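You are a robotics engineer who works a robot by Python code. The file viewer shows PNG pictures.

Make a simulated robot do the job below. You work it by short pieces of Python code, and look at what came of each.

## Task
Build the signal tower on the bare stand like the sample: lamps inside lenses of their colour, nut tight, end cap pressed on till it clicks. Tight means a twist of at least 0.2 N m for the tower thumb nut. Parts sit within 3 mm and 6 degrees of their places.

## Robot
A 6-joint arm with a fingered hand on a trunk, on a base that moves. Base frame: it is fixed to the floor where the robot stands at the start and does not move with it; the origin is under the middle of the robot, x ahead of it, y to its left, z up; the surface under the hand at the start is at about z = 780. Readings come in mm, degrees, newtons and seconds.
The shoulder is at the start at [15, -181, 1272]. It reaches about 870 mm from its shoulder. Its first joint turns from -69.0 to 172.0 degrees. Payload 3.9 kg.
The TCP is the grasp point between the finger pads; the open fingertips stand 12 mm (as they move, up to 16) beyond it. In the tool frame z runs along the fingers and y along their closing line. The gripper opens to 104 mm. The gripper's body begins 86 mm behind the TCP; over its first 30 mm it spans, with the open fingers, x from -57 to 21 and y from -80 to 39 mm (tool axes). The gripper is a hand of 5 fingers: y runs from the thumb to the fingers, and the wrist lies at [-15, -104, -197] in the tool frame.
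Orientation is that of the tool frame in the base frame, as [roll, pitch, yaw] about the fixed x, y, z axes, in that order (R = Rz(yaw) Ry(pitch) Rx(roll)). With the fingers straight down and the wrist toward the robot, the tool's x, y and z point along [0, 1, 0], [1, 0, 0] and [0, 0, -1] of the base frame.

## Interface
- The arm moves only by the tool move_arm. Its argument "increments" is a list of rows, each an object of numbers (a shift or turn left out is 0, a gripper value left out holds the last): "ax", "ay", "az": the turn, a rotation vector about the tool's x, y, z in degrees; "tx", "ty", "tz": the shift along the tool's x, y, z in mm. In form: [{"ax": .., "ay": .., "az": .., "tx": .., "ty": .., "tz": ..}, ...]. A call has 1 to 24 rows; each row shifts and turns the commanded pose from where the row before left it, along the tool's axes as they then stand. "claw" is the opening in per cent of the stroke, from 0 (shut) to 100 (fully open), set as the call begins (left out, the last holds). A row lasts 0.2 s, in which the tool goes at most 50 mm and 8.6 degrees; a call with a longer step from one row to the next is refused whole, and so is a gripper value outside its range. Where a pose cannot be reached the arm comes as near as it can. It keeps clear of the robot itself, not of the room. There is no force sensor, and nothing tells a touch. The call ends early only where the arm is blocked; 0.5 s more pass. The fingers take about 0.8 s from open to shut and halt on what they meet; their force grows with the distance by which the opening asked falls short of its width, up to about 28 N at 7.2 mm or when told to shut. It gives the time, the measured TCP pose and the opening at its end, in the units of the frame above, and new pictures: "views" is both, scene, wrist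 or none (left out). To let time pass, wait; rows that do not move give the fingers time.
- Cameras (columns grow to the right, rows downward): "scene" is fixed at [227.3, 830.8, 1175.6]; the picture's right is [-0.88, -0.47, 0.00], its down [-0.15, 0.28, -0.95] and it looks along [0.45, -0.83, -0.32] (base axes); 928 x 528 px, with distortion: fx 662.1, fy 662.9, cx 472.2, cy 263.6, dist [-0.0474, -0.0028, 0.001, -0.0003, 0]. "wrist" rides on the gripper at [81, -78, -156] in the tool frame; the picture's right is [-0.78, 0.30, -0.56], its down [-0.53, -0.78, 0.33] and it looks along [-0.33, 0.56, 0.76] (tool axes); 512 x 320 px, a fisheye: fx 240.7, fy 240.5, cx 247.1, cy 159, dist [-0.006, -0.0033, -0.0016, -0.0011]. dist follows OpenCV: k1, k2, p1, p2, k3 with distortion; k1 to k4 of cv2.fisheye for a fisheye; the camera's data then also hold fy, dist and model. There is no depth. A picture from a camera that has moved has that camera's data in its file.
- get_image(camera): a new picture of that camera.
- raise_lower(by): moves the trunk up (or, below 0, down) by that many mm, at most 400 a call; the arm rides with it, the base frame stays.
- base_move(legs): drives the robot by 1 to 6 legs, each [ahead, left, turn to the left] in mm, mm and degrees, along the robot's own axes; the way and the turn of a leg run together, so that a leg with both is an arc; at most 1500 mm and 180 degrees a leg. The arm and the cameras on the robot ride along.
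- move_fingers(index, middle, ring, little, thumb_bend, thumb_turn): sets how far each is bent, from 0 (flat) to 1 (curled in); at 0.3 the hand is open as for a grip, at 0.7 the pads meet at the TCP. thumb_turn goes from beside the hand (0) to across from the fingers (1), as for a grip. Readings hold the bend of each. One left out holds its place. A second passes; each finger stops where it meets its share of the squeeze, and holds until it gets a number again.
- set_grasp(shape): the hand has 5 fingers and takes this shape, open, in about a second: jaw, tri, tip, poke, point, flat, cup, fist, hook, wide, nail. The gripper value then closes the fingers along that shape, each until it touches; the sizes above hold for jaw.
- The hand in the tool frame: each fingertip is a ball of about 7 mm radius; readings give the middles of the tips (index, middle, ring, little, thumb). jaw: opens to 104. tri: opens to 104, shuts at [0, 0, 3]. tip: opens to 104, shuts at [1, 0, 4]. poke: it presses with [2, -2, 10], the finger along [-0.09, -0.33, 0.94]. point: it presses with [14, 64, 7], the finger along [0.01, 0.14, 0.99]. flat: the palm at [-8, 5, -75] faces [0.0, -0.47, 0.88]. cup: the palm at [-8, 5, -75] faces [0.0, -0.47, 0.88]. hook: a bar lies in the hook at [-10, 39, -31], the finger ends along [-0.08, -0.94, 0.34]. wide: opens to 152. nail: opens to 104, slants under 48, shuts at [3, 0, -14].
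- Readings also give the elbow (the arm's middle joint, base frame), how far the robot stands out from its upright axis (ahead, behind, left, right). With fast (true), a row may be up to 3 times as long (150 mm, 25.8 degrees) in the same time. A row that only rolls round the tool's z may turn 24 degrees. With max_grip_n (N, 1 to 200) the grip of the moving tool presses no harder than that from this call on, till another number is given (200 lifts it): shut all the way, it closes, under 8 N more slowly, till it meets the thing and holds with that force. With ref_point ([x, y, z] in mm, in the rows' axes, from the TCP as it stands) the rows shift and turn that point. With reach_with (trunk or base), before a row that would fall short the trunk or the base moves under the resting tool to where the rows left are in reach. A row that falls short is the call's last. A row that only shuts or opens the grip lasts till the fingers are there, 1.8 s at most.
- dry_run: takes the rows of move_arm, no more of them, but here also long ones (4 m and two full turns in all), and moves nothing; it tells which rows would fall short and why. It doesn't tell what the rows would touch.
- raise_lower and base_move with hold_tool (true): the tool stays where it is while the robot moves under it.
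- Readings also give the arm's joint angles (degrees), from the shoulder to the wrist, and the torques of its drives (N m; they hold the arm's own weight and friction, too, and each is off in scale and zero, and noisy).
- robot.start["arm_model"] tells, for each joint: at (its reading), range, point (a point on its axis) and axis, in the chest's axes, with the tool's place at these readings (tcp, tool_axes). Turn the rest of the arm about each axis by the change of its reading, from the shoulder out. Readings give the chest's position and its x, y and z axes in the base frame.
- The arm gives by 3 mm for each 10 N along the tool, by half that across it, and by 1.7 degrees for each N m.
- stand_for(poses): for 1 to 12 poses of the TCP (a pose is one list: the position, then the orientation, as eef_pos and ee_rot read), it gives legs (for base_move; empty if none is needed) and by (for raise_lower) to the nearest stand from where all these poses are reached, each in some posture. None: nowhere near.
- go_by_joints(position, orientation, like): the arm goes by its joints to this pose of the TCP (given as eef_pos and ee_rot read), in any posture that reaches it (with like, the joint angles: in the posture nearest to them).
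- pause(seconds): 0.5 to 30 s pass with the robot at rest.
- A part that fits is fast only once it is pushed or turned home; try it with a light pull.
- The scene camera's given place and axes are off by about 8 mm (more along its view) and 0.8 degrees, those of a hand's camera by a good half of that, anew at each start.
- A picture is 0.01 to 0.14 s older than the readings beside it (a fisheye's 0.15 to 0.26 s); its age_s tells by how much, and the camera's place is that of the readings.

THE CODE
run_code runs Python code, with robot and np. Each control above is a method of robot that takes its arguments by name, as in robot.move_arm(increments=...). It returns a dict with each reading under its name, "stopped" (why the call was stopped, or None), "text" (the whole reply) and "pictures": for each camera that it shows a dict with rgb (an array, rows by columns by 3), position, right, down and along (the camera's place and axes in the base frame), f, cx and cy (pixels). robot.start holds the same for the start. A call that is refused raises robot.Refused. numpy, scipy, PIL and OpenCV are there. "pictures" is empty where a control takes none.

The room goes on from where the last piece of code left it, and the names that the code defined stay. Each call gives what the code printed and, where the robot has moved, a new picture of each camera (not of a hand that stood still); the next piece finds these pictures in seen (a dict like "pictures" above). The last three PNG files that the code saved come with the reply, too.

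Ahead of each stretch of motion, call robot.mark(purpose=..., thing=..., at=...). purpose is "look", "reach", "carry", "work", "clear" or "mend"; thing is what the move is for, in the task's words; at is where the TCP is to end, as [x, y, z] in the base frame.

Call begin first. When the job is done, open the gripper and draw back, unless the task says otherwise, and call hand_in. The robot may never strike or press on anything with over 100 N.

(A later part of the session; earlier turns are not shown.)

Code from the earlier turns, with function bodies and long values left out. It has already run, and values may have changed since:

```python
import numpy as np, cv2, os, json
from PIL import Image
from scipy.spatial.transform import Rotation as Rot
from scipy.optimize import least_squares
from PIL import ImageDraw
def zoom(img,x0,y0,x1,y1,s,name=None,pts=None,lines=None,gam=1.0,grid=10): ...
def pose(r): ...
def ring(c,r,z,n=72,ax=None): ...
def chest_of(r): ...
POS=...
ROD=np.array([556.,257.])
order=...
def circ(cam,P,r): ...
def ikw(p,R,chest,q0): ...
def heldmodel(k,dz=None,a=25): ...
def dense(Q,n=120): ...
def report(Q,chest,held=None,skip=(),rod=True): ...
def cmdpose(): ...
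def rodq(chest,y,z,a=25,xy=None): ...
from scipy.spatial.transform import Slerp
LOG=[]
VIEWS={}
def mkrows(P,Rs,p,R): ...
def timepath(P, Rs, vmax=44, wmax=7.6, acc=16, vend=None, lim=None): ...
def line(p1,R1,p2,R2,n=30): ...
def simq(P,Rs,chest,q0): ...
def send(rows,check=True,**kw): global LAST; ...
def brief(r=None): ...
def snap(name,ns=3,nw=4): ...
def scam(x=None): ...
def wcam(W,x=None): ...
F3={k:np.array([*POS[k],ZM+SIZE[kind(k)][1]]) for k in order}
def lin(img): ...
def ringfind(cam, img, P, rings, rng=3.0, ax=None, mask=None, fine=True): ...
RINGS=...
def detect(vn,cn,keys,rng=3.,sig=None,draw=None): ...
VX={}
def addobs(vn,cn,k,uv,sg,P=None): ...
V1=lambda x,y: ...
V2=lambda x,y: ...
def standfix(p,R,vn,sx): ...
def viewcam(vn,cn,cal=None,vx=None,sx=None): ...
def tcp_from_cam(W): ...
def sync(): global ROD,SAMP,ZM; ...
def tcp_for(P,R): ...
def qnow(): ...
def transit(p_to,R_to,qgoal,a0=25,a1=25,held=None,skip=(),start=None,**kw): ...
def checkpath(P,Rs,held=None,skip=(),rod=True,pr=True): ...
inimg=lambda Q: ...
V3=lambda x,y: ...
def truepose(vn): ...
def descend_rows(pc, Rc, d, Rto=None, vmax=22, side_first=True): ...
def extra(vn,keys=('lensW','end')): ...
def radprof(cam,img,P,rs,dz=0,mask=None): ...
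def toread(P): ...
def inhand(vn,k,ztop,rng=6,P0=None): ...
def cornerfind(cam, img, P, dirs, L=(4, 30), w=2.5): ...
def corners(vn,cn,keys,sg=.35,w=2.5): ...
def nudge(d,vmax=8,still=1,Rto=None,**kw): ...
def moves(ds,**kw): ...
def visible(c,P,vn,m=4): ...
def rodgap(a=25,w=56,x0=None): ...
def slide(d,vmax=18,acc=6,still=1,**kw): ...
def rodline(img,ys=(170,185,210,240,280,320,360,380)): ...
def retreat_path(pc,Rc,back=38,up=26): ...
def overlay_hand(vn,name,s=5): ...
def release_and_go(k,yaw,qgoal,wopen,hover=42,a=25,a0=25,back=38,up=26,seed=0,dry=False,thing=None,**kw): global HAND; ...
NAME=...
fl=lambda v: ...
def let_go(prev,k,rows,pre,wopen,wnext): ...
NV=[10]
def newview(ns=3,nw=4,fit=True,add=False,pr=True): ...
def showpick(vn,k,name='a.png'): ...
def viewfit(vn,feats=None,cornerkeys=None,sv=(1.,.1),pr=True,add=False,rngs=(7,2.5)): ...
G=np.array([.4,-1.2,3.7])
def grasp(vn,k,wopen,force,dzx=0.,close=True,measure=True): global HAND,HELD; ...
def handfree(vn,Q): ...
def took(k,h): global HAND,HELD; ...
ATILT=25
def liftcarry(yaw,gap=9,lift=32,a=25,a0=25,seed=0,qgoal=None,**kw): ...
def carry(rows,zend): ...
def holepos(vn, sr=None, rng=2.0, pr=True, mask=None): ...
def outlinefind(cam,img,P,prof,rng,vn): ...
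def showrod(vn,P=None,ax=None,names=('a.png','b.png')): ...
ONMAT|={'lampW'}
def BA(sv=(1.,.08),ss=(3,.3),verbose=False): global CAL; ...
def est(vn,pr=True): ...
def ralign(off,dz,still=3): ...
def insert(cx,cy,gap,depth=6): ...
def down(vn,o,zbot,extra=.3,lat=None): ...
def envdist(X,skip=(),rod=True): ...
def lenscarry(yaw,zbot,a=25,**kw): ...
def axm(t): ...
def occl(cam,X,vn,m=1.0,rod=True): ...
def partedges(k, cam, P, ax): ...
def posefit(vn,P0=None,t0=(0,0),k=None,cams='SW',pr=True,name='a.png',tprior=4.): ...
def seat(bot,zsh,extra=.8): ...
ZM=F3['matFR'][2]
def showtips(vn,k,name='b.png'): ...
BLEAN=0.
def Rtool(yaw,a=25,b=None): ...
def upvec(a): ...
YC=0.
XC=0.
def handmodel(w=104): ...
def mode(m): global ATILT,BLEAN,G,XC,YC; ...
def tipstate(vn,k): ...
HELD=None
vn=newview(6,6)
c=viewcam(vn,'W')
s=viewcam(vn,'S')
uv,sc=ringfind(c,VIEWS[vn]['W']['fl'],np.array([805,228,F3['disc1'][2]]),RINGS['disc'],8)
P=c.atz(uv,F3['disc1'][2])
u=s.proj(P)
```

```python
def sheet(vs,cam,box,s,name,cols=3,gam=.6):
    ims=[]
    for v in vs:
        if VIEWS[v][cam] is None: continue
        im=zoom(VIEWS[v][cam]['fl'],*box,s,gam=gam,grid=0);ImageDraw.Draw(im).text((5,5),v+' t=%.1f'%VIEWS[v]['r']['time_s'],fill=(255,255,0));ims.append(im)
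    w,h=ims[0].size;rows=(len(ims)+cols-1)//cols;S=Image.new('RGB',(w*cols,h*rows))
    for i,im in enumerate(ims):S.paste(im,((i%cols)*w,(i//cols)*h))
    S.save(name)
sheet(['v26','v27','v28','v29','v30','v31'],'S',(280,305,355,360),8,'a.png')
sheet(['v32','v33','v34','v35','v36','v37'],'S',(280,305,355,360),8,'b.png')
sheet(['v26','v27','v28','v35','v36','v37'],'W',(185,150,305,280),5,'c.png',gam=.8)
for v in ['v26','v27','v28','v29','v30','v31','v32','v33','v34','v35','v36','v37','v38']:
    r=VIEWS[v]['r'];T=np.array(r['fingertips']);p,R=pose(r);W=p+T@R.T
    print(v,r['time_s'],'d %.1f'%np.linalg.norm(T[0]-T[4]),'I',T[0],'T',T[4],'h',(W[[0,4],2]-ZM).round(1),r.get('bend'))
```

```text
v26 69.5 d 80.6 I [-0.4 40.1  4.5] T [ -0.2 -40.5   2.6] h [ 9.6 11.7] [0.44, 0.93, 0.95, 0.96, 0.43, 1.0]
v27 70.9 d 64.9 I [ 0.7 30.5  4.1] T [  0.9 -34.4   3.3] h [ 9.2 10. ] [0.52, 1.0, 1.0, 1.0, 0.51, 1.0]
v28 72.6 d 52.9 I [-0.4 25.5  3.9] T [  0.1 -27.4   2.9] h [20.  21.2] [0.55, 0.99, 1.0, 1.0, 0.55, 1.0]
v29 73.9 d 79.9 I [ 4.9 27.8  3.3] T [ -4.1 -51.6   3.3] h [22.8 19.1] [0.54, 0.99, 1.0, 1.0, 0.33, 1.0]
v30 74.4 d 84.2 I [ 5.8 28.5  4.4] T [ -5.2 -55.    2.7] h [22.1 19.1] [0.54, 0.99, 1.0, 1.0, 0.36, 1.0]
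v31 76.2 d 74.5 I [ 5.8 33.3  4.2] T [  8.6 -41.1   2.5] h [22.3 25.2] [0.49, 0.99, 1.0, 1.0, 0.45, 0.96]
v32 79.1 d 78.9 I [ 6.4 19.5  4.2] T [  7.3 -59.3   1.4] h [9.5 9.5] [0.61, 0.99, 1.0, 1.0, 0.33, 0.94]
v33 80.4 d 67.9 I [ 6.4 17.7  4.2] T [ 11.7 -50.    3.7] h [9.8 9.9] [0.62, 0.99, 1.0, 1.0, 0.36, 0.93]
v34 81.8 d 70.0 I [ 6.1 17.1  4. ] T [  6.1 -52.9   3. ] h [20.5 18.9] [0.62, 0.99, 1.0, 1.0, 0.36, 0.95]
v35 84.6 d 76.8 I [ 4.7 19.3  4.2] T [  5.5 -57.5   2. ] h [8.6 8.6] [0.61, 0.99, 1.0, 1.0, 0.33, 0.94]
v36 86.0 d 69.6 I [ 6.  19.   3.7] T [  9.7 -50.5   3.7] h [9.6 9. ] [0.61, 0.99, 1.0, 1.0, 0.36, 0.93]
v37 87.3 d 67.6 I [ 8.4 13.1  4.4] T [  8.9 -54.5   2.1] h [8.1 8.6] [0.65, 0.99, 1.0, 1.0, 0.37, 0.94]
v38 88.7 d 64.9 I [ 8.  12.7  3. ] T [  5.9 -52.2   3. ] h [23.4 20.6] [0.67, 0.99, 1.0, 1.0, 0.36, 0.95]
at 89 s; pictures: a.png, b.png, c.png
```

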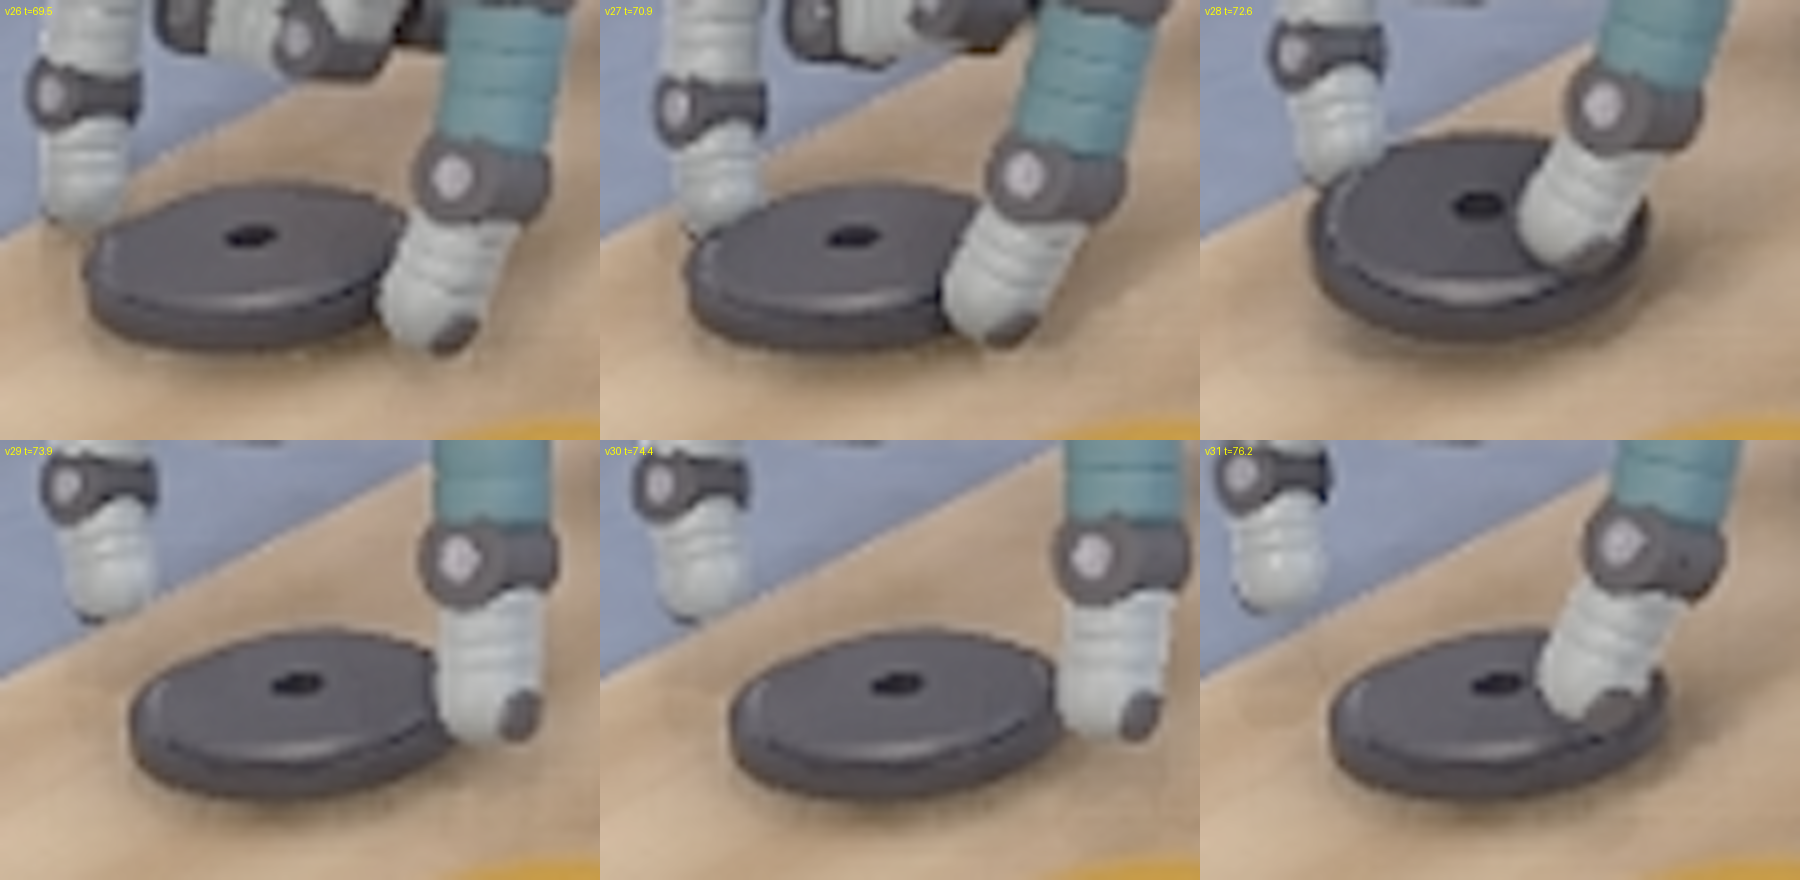

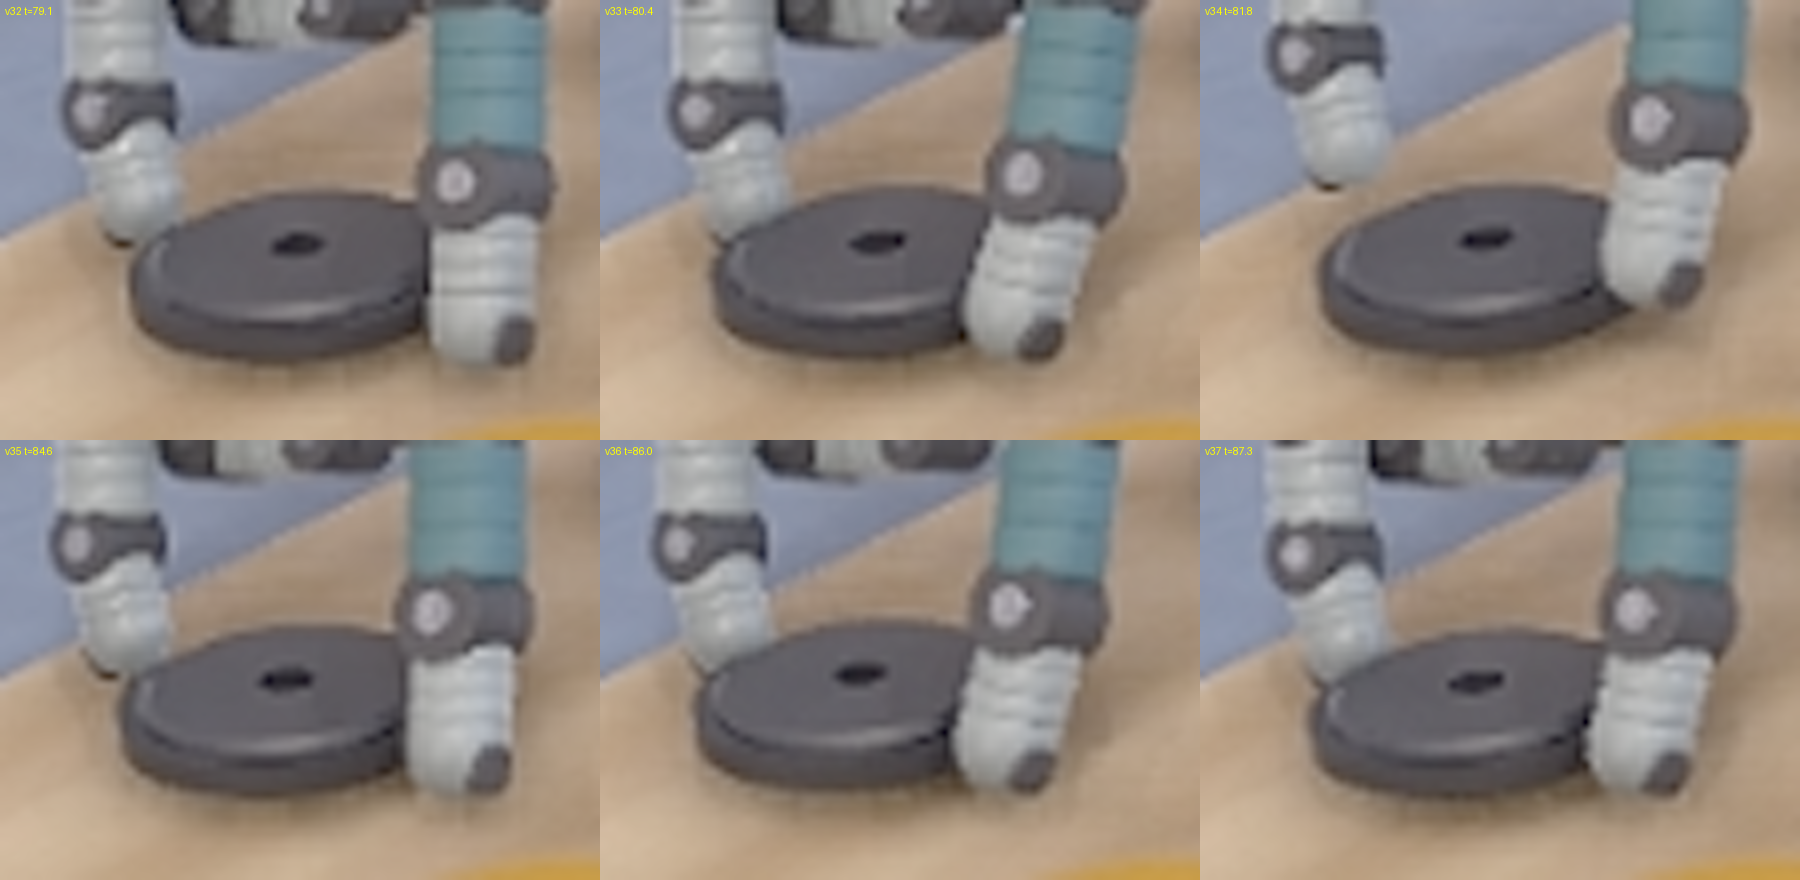

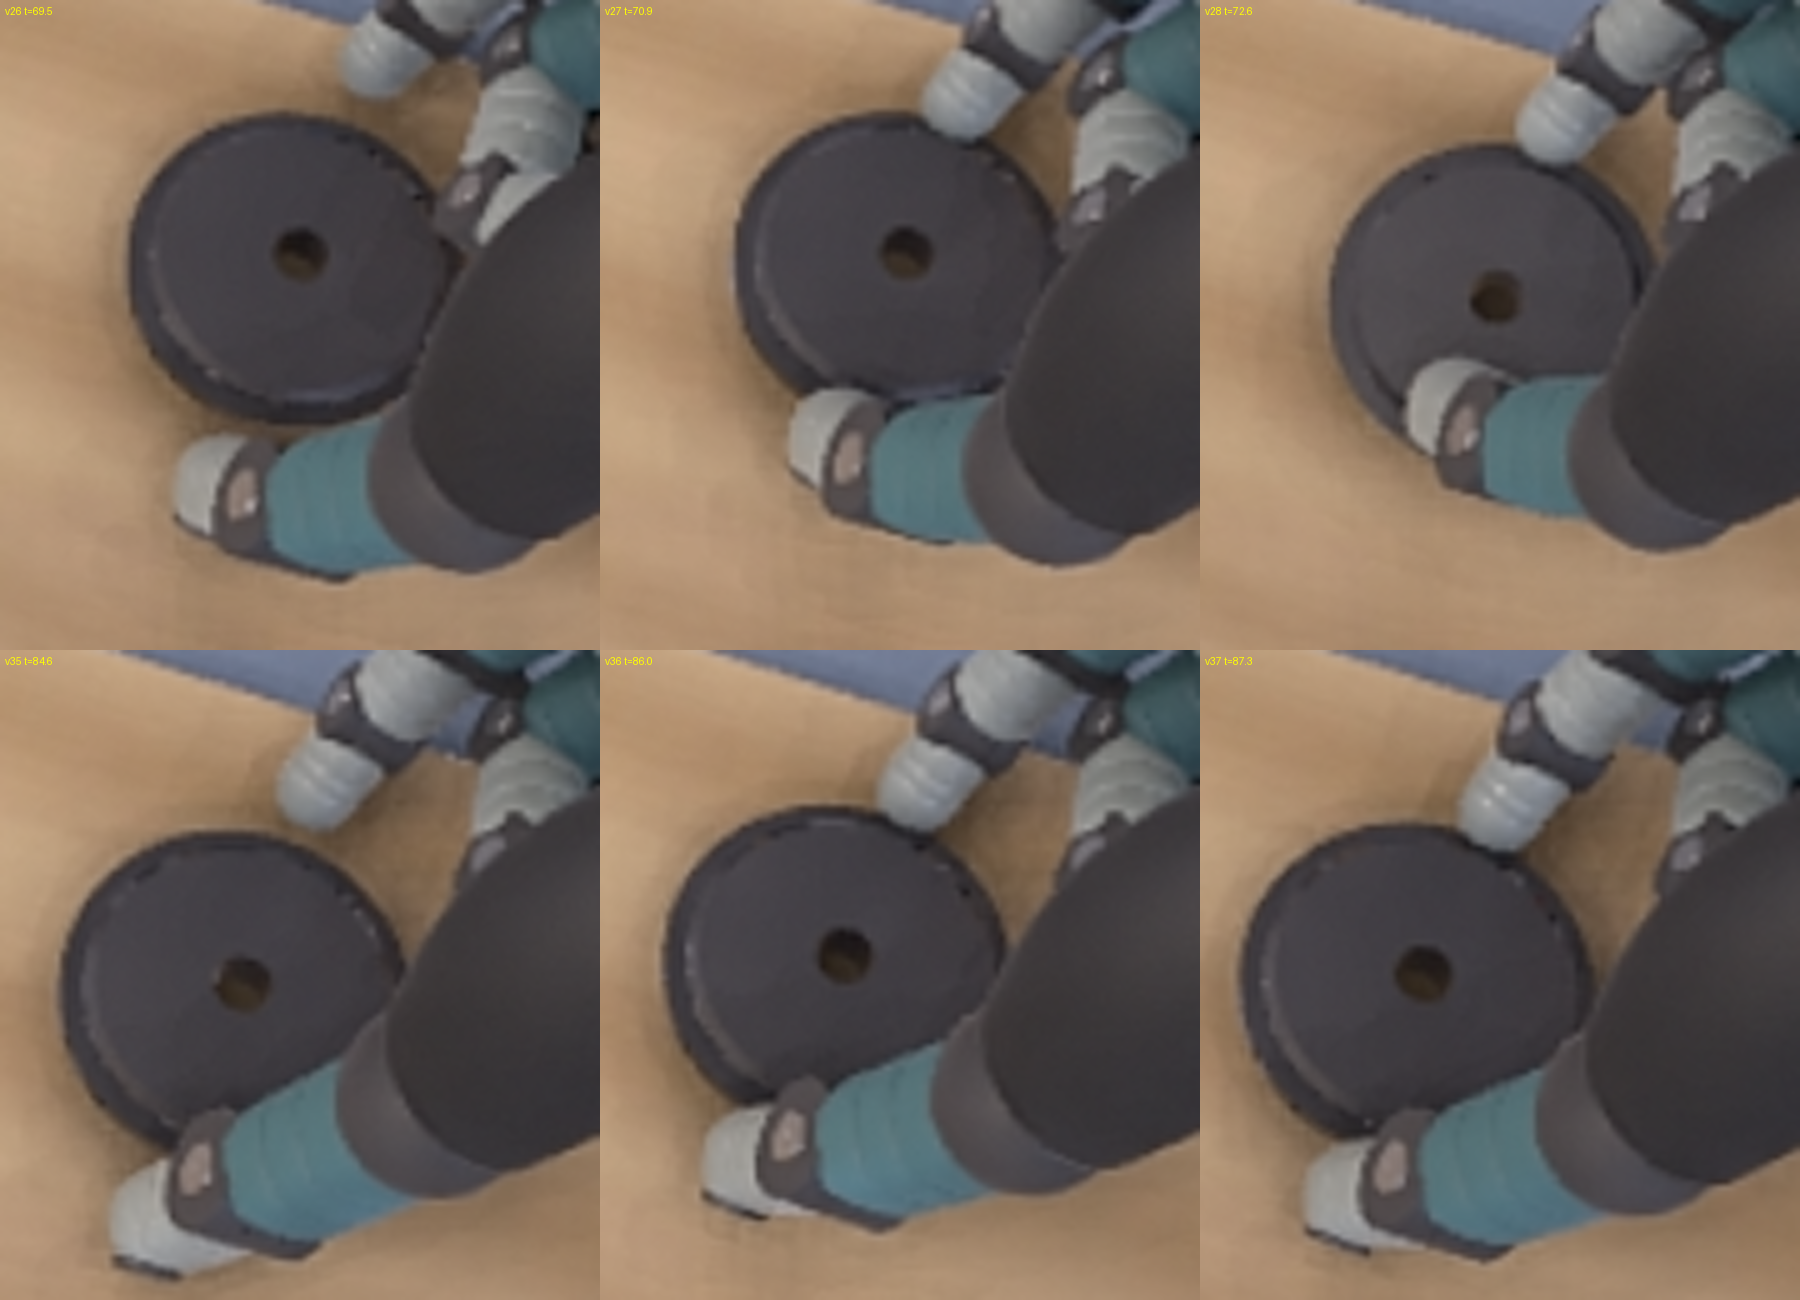

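```python
sheet(['v5','v6','v7','v8','v14','v15','v16','v17','v20','v21','v22','v23'],'W',(195,140,305,260),4,'a.png',cols=4,gam=.8)
for vs,k in ((['v5','v6','v7','v8'],'base'),(['v14','v15','v16','v17'],'lamp')):
    for v in vs:
        c=viewcam(v,'W');p,R=truepose(v)
        P=p+R@(np.array([.4,-1.2,3.7])+upvec(25)*(11 if k=='base' else 9))
        uv,sc=ringfind(c,VIEWS[v]['W']['fl'],P,[(4.5,0,1)] if k=='base' else RINGS['lamp'],7)
        print(v,VIEWS[v]['r']['time_s'],uv.round(2),round(sc,1))
```

```text
v5 13.0 [247.9  196.46] 20.2
v6 17.9 [248.21 196.51] 27.6
v7 18.8 [248.2  196.51] 28.3
v8 20.0 [248.15 196.56] 27.1
v14 32.3 [248.19 196.35] 21.0
v15 36.0 [248.84 196.59] 27.7
v16 37.1 [248.84 196.54] 28.0
v17 38.6 [248.83 196.54] 28.1
at 89 s; pictures: a.png
```

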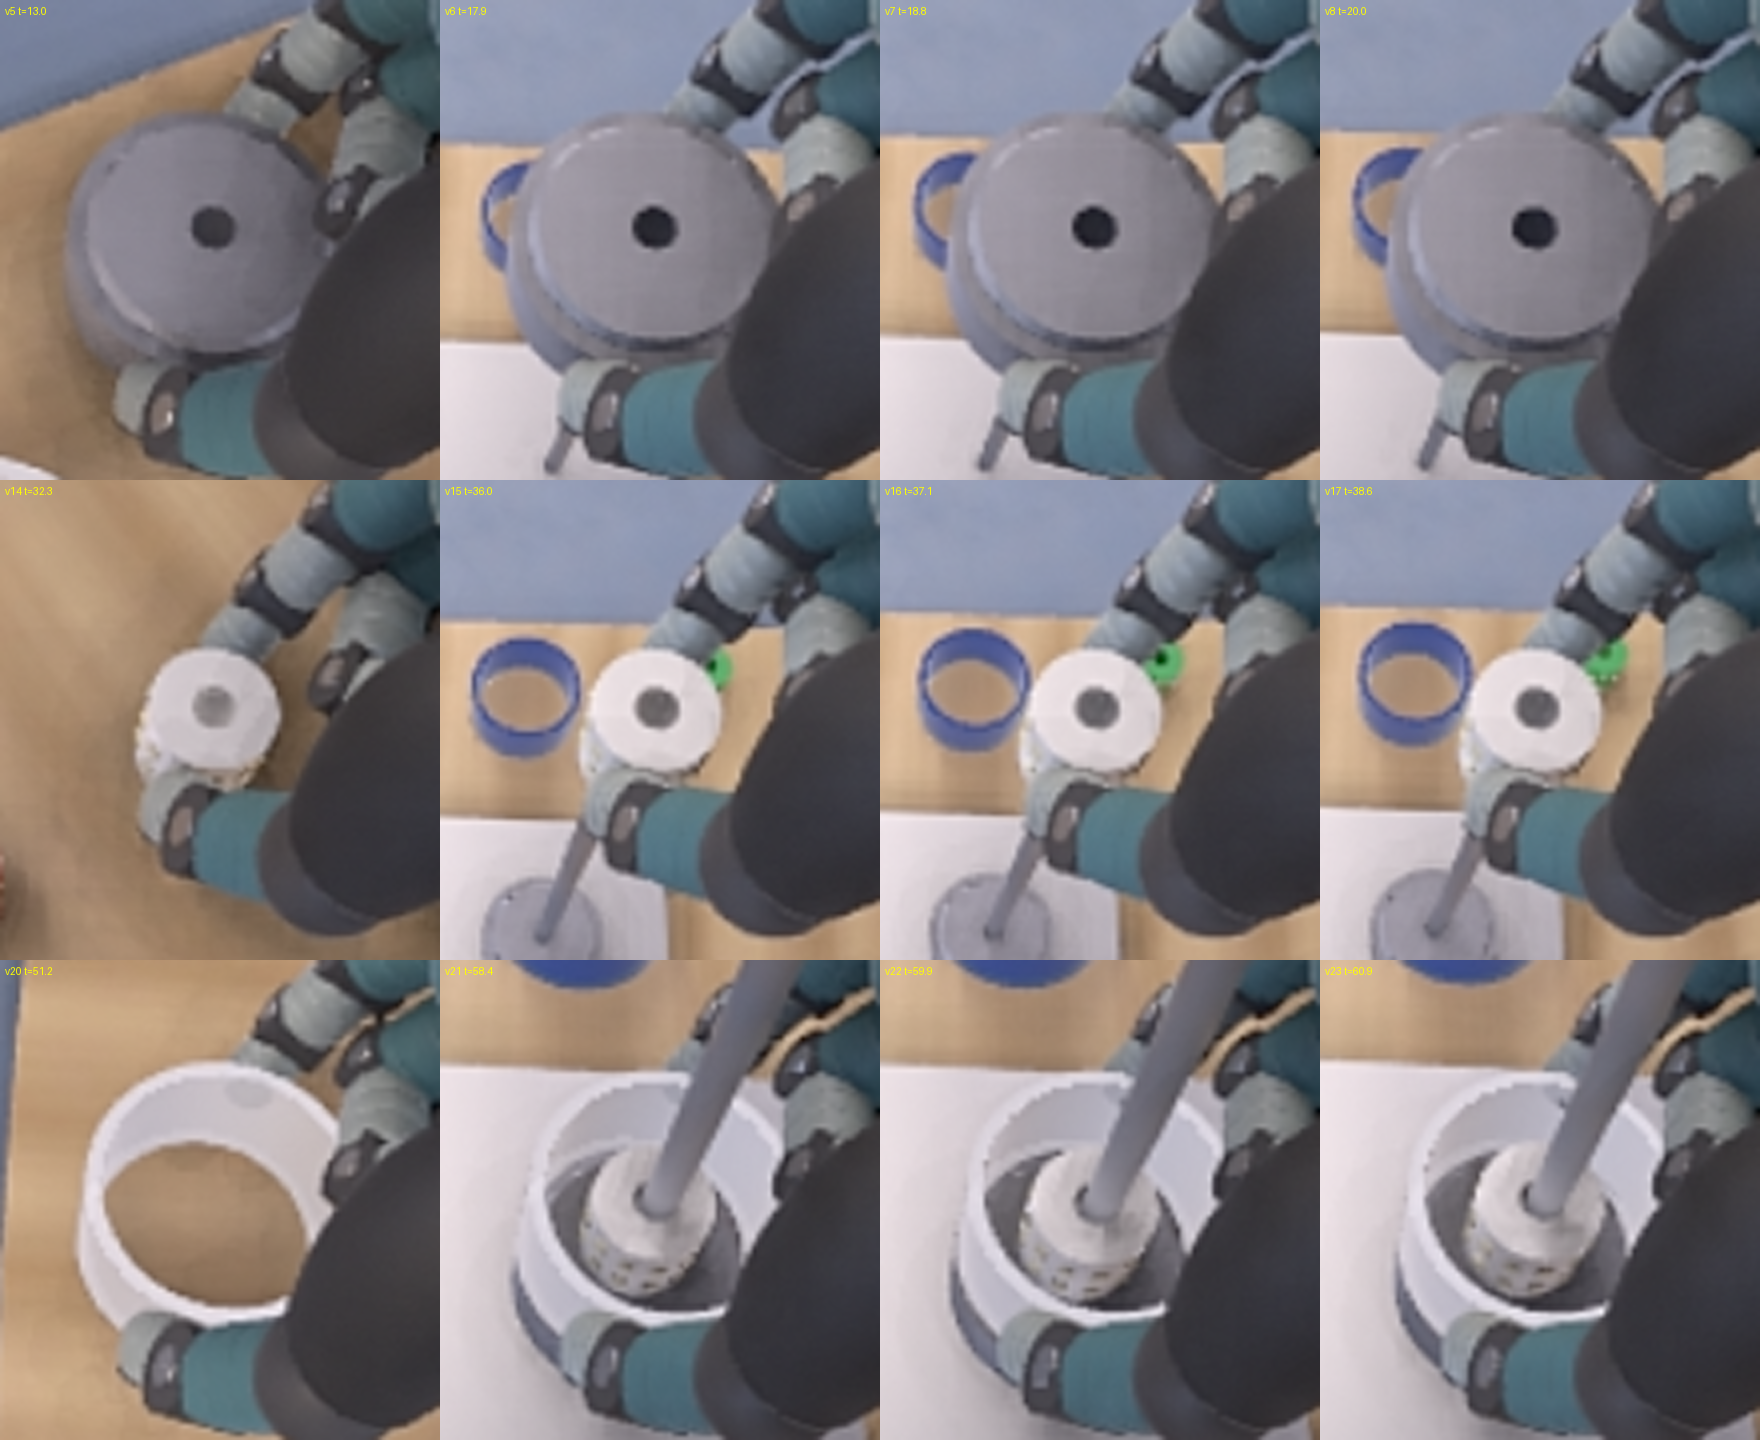

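```python
def tipoverlay(v,D0):
    w=viewcam(v,'W',vx=np.zeros(6));c=scam();VXs=VX.get(v);VX[v]=np.zeros(6);p,R=truepose(v)
    if VXs is not None: VX[v]=VXs
    uvw,_=ringfind(w,VIEWS[v]['W']['fl'],np.array(D0),RINGS['disc'],9);uvs,_=ringfind(c,VIEWS[v]['S']['fl'],w.atz(uvw,799.55),RINGS['disc'],2)
    so=least_squares(lambda P:np.r_[w.proj(P)-uvw,c.proj(P)-uvs],np.array(D0));D=so.x
    T=p+np.array(VIEWS[v]['r']['fingertips'])@R.T
    print(v,'disc',D,so.fun.round(2),'tips rel top',(T[[0,4]]-D).round(1),'r',np.hypot(*(T[[0,4],:2]-D[:2]).T))
    u=c.proj(D);L=[c.proj(ring(D,r,z)) for r,z in((28,-4),(28,-8))]+[circ(c,T[0],7),circ(c,T[4],8)]
    a=zoom(VIEWS[v]['S']['fl'],u[0]-32,u[1]-22,u[0]+32,u[1]+22,14,lines=L,gam=.6,grid=0);b=zoom(VIEWS[v]['S']['fl'],u[0]-32,u[1]-22,u[0]+32,u[1]+22,14,gam=.6,grid=0)
    S=Image.new('RGB',(a.width*2,a.height));S.paste(a,(0,0));S.paste(b,(a.width,0));return S
tipoverlay('v27',[805,224,799.55]).save('a.png');tipoverlay('v37',[801,224,799.55]).save('b.png');tipoverlay('v39',[806,226,799.55]).save('c.png')
```

```text
v27 disc [806.69 226.37 799.07] [ 0.05  0.14 -0.23 -0.06] tips rel top [[ 32.4  -2.4  -2.5]
 [-32.2   3.4  -1.7]] r [32.51 32.4 ]
v37 disc [799.1  227.54 800.12] [-0.12 -0.37  0.65  0.15] tips rel top [[ 32.6  -4.2  -3.7]
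 [-34.8   1.5  -3.1]] r [32.88 34.82]
v39 disc [808.01 226.45 799.09] [ 0.02  0.05 -0.08 -0.02] tips rel top [[ 25.7  -3.9  12.8]
 [-39.    0.1  10.1]] r [26.02 39.03]
at 89 s; pictures: a.png, b.png, c.png
```

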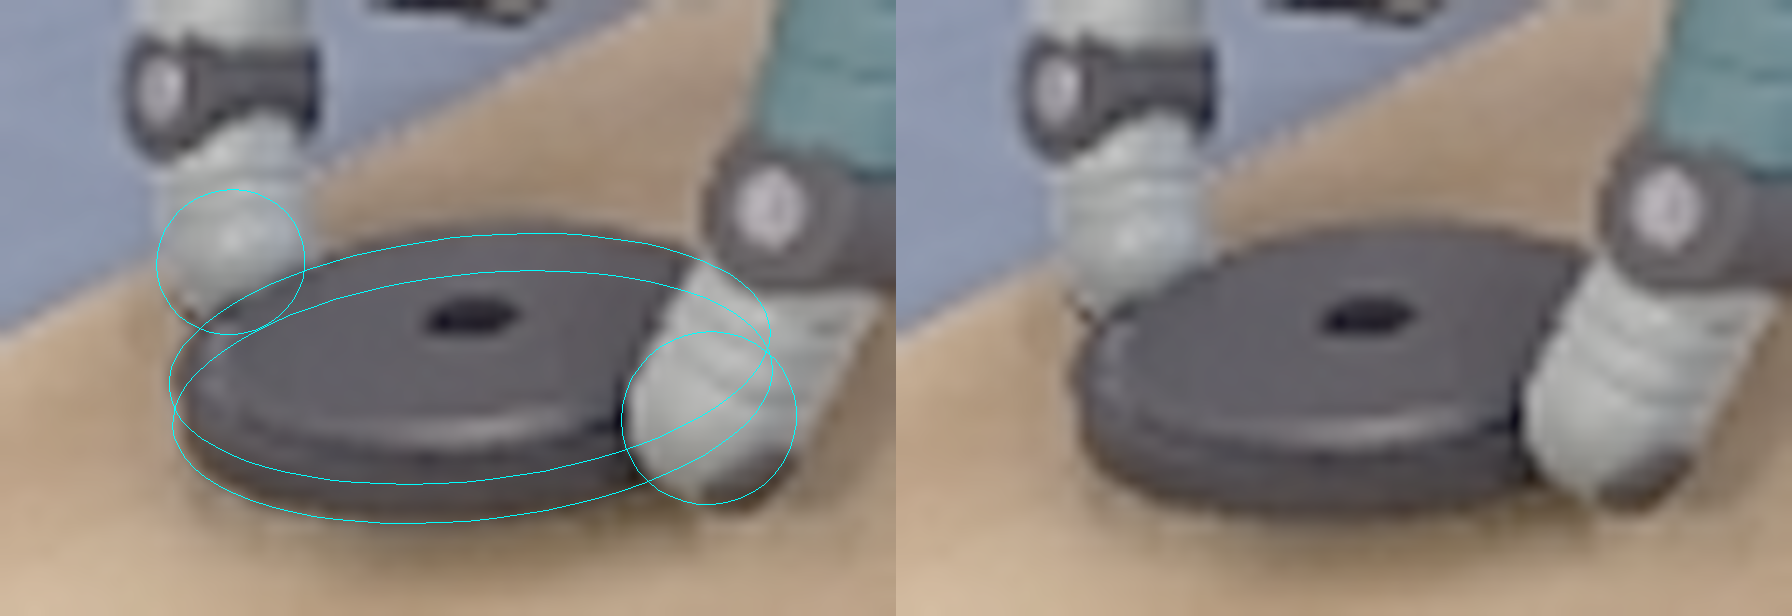

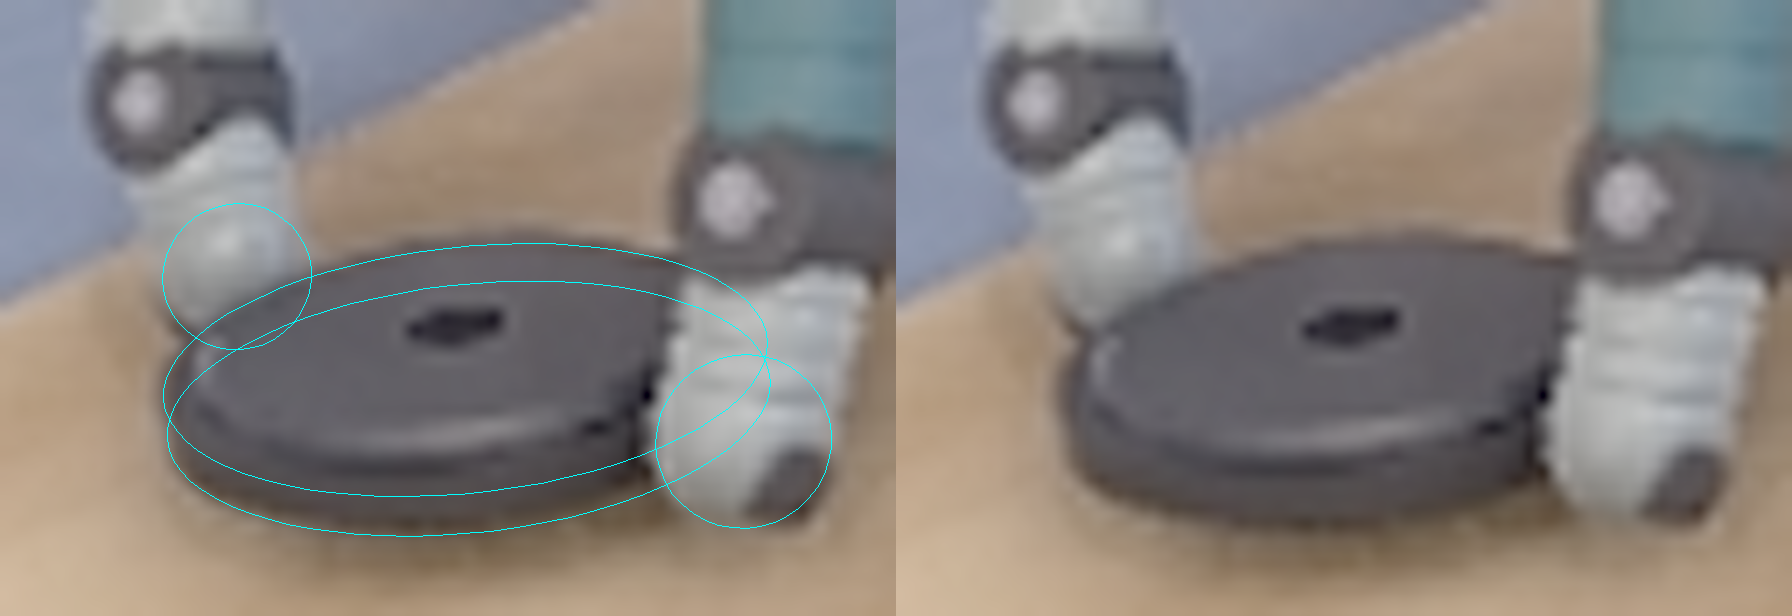

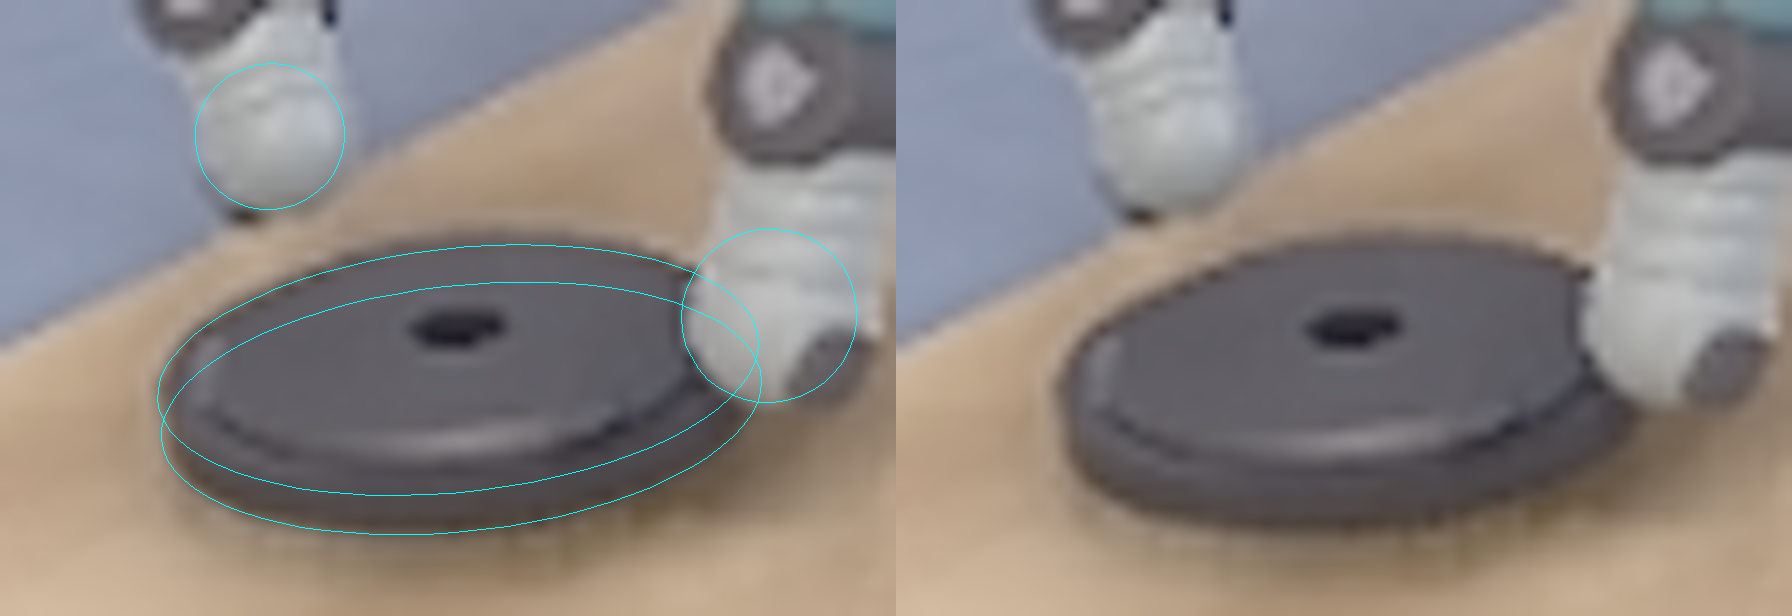

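```python
F3['disc1'][:2]=[808.0,226.45];VX['v39']=np.zeros(6);sync();mode('tip')
Rt=Rtool(-5,22);tgt=tcp_for([808,226.45,ZM+20],Rt);print(tgt,POS['disc1'])
robot.mark(purpose='mend',thing='spacer disc',at=[float(x) for x in tgt])
LAST=robot.set_grasp(shape='nail');LOG.append(LAST);print(LAST['fingertips'],LAST['grip_width'],LAST['bend'])
pc,Rc=cmdpose();P,Rs=line(pc,Rc,tgt,Rt) if False else (None,None)
t=np.linspace(0,1,4)[1:];P=pc+(tgt-pc)*t[:,None];Rs=Slerp([0,1],Rot.from_matrix([Rc,Rt]))(t).as_matrix()
send(mkrows(P,Rs,pc,Rc)+[{},{},{}],claw=60,max_grip_n=5);brief();print(LAST['fingertips'],LAST['bend'])
vn=newview(6,6,fit=False);VX[vn]=np.zeros(6)
c=scam();p,R=truepose(vn);T=p+np.array(LAST['fingertips'])@R.T;u=c.proj(F3['disc1'])
zoom(VIEWS[vn]['S']['fl'],u[0]-50,u[1]-75,u[0]+50,u[1]+22,10,'a.png',lines=[circ(c,T[0],7),circ(c,T[4],8)],gam=.6)
zoom(VIEWS[vn]['W']['fl'],180,110,330,280,6,'b.png',gam=.8)
```

```text
[809.04 224.6  810.58] (np.float64(807.6695566915437), np.float64(226.2186756620108))
[[0.3, 54.7, 3.1], [-9.2, -3.6, -47.3], [-25.6, -5.9, -58.8], [-36.7, -8.0, -65.0], [0.5, -59.3, 1.4]] 100.5 [0.32, 0.93, 0.97, 0.98, 0.33, 0.97]
t 91.0 p [807.2 224.5 809. ] yaw -5.1 up [ 0.38  0.   -0.93] w 62.4 tips [0.2, 39.4, -3.3] [0.2, -38.9, -4.3] q [35.0, 23.8, 0.0, 51.3, 26.7, -45.6, 23.1] tq [15.87, 7.46, -0.62, 6.93, -0.64, 0.66, 0.06]
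[[0.2, 39.4, -3.3], [-9.2, -3.6, -47.3], [-24.9, -6.7, -56.4], [-35.9, -8.5, -60.9], [0.2, -38.9, -4.3]] [0.48, 0.93, 0.95, 0.96, 0.38, 1.0]
at 91 s; pictures: scene, wrist, a.png, b.png
```

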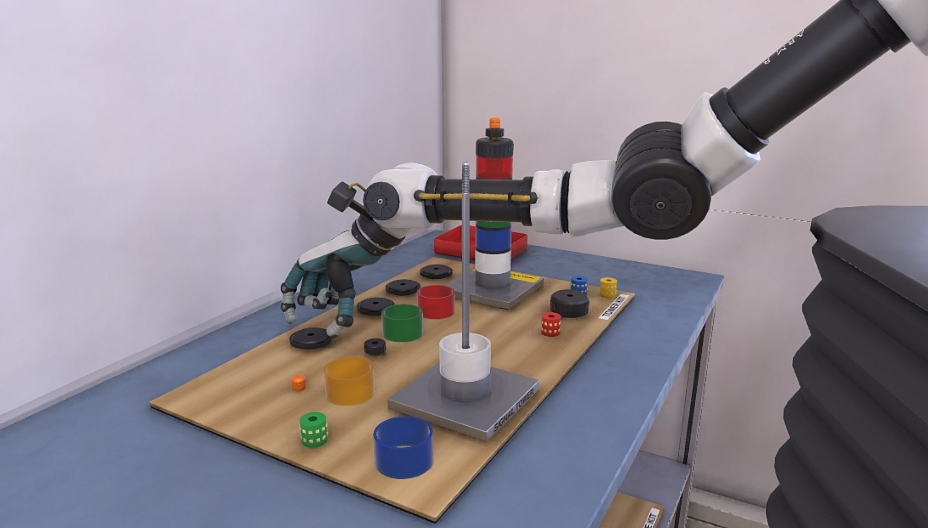

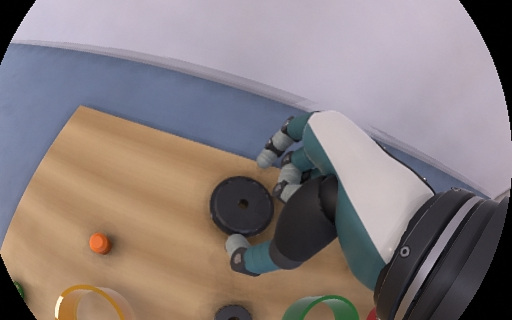

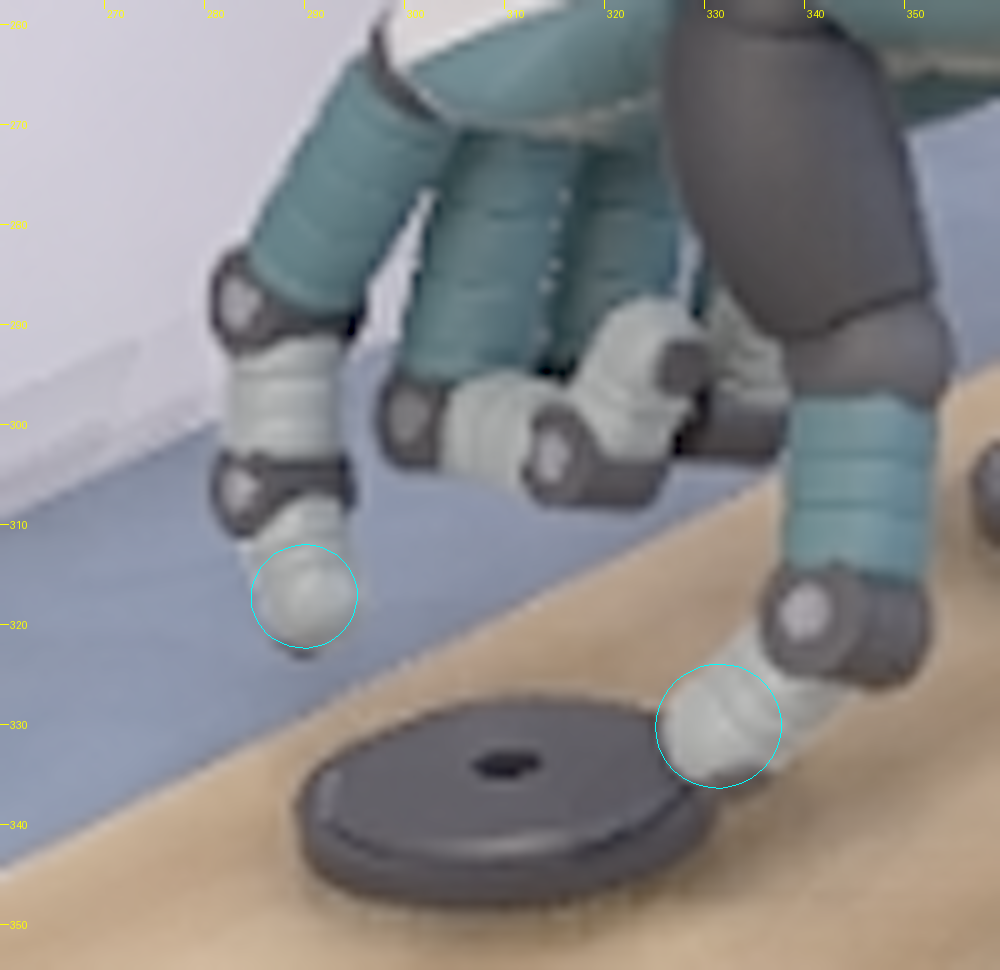

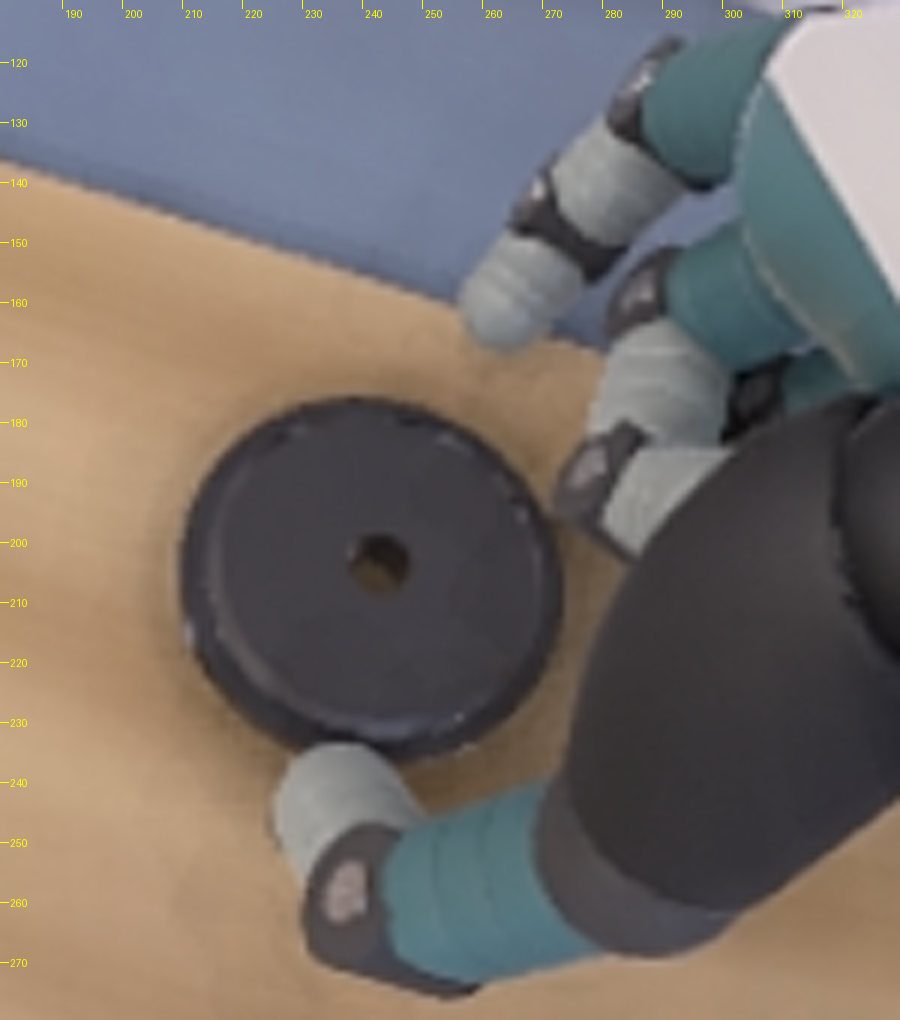

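```python
vn='v%d'%NV[0];w=viewcam(vn,'W');img=VIEWS[vn]['W']['fl'];c=scam();simg=VIEWS[vn]['S']['fl']
def edgepts(cam,img,ys,x0=860,rng=18,z=None):
    z=ZM if z is None else z;out=[]
    for y in ys:
        xs=np.arange(x0-rng,x0+rng,.25);uv=cam.proj(np.stack([xs,np.full_like(xs,y),np.full_like(xs,z)],1))
        v=cv2.remap(img,uv[None,:,0].astype(np.float32),uv[None,:,1].astype(np.float32),cv2.INTER_CUBIC)[0];f=v[:,0]-v[:,2]
        a,b=f[:12].mean(),f[-12:].mean()
        if a>25 and b<-15:
            i=np.argmax(f<(a+b)/2);out.append((xs[i],y))
    return np.array(out)
Ew=edgepts(w,img,np.arange(235,440,10.));Es=edgepts(c,simg,np.arange(-150,450,15.),rng=25)
print(Ew.T.round(1));print(Es.T.round(1))
for E in (Ew,Es): print(np.polyfit(E[:,1],E[:,0],1))
print([ (k,F3[k]) for k in F3 if k not in order])
for v in ['v1','v2','v3','v19','v24']:
    try:
        E=edgepts(viewcam(v,'W'),VIEWS[v]['W']['fl'],np.arange(-150,450,20.));print(v,E.T.round(1))
    except Exception as e: print(v,e)
```

```text
[[861.5 861.5 861.2 861.5 861.5 861.8 861.8 861.8 862.  862.  862.  862.2 862.5 862.2 862.5 862.5 862.5 862.8 862.8 862.8 862.8]
 [235.  245.  255.  265.  275.  285.  295.  305.  315.  325.  335.  345.  355.  365.  375.  385.  395.  405.  415.  425.  435. ]]
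[[ 859.   860.   860.8  860.   860.5  861.   861.5  861.8  862.2  861.8  861.8  862.   862.   862.2  862.5  862.5  862.8  862.8  862.5  862.8  862.5  861.5]
 [-150.  -135.   -75.   -60.   -45.    30.   150.   165.   240.   255.   270.   285.   300.   315.   330.   345.   360.   375.   390.   405.   420.   435. ]]
[  0.01 859.48]
[  0.   860.62]
[('rodtop', array([ 554.4 ,  257.39, 1054.89])), ('sampend', array([ 682.46,  -61.55, 1061.25])), ('rodfoot', array([554.47, 257.44, 801.77])), ('stc1', array([613.49, 193.46, 801.74])), ('stc4', array([490.4 , 198.28, 801.7 ])), ('matBL', array([861.91, 435.76, 787.54])), ('matFR', array([ 477.81, -161.45,  787.54])), ('matBR', array([ 857.74, -163.58,  787.54])), ('stc2', array([617.55, 317.88, 801.73])), ('stc3', array([495.08, 321.37, 801.72])), ('matFL', array([482.29, 438.81, 787.55])), ('disc1old', array([806.35, 226.75, 799.56]))]
v1 [[ 859.   858.8  858.8  859.   859.2  859.8  859.8  855.8  860.2  860.5  860.5  860.5  860.8  861.   862.   861.5  861.2  862.2]
 [-150.  -130.  -110.   -90.   -70.   -50.   -30.    90.   110.   130.   150.   170.   190.   210.   230.   250.   270.   290. ]]
v2 [[861.8 862.8 862.2 862.2 862.5 862.8]
 [270.  350.  370.  390.  410.  430. ]]
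v3 [[ 858.2  858.5  858.5  858.8  859.   859.   859.   859.2  859.8  859.8  860.   861.8  862.   862.   862.2  862.5  862.5]
 [-150.  -130.  -110.   -90.   -70.   -50.   -30.   -10.    10.    30.    50.   270.   350.   370.   390.   410.   430. ]]
v19 [[ 857.8  857.5  858.2  858.   858.8  858.5  859.   859.5  859.5  859.2  859.5  859.8  860.5  863.   862.5  862.5  862.5]
 [-150.  -130.  -110.   -90.   -70.   -50.   -30.   -10.    10.    30.    50.    70.    90.   370.   390.   410.   430. ]]
v24 [[860.8 861.  861.  861.2 861.5 861.5 862.  862.  862.2 862.2 862.5 862.5]
 [210.  230.  250.  270.  290.  310.  330.  350.  370.  390.  410.  430. ]]
at 91 s; pictures: none, as the robot has not moved
```

```python
def mode(m):
    global G,BLEAN,YC,XC,ATILT
    if m=='disc': G=np.array([6.3,-20.,3.0]);BLEAN=1.3;YC=-20;XC=6.3;ATILT=22
    else: G=np.array([.4,-1.2,3.7]);BLEAN=0.;YC=0;XC=0;ATILT=25
mode('disc')
edge=lambda y:859.2+.007*y
Rt=Rtool(-5,22);ch=chest_of(LAST)
for x in (808,836):
    q,e=ikw(tcp_for([x,224,ZM+7],Rt),Rt,ch,qnow());print(x,q.round(1),e,report(q,ch,skip=('disc1',)))
robot.mark(purpose='mend',thing='spacer disc',at=[float(x) for x in tcp_for([836,224,ZM+7],Rt)])
LAST=robot.move_fingers(index=.44,middle=1,ring=1,little=1,thumb_bend=.35,thumb_turn=.95);LOG.append(LAST);brief();print(LAST['fingertips'],LAST['bend'])
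vn=newview(6,6,fit=False);VX[vn]=np.zeros(6)
tipoverlay(vn,[808,226,799.55]).save('a.png')
```

```text
808 [[ 48.8  23.4   0.   26.7  32.  -38.3  10.5]] [0.07] {'arm': 42, 'hand': -2, 'own': 179, 'sv': 18, 'jm': 25, 'L': 0, 'turn': 0}
836 [[ 58.3  22.7   0.   11.3  32.8 -32.4   4.5]] [26.82] {'arm': 27, 'hand': 6, 'own': 203, 'sv': 9, 'jm': 9, 'L': 0, 'turn': 0}
t 92.3 p [807.2 224.5 809.1] yaw -5.1 up [ 0.38  0.   -0.93] w 59.9 tips [5.1, 33.4, -0.5] [5.3, -40.5, 2.0] q [35.0, 23.8, 0.0, 51.2, 26.7, -45.6, 23.1] tq [15.7, 7.62, -0.96, 6.88, -0.67, 0.65, -0.01]
[[5.1, 33.4, -0.5], [-9.9, -3.5, -53.2], [-24.7, -8.2, -60.3], [-35.5, -9.3, -66.2], [5.3, -40.5, 2.0]] [0.51, 0.97, 0.98, 0.99, 0.42, 1.0]
v41 disc [807.87 226.82 799.35] [ 0.03  0.1  -0.16 -0.03] tips rel top [[ 35.   -0.8  12.4]
 [-38.5   7.    9.9]] r [35.05 39.09]
at 92 s; pictures: scene, wrist, a.png
```

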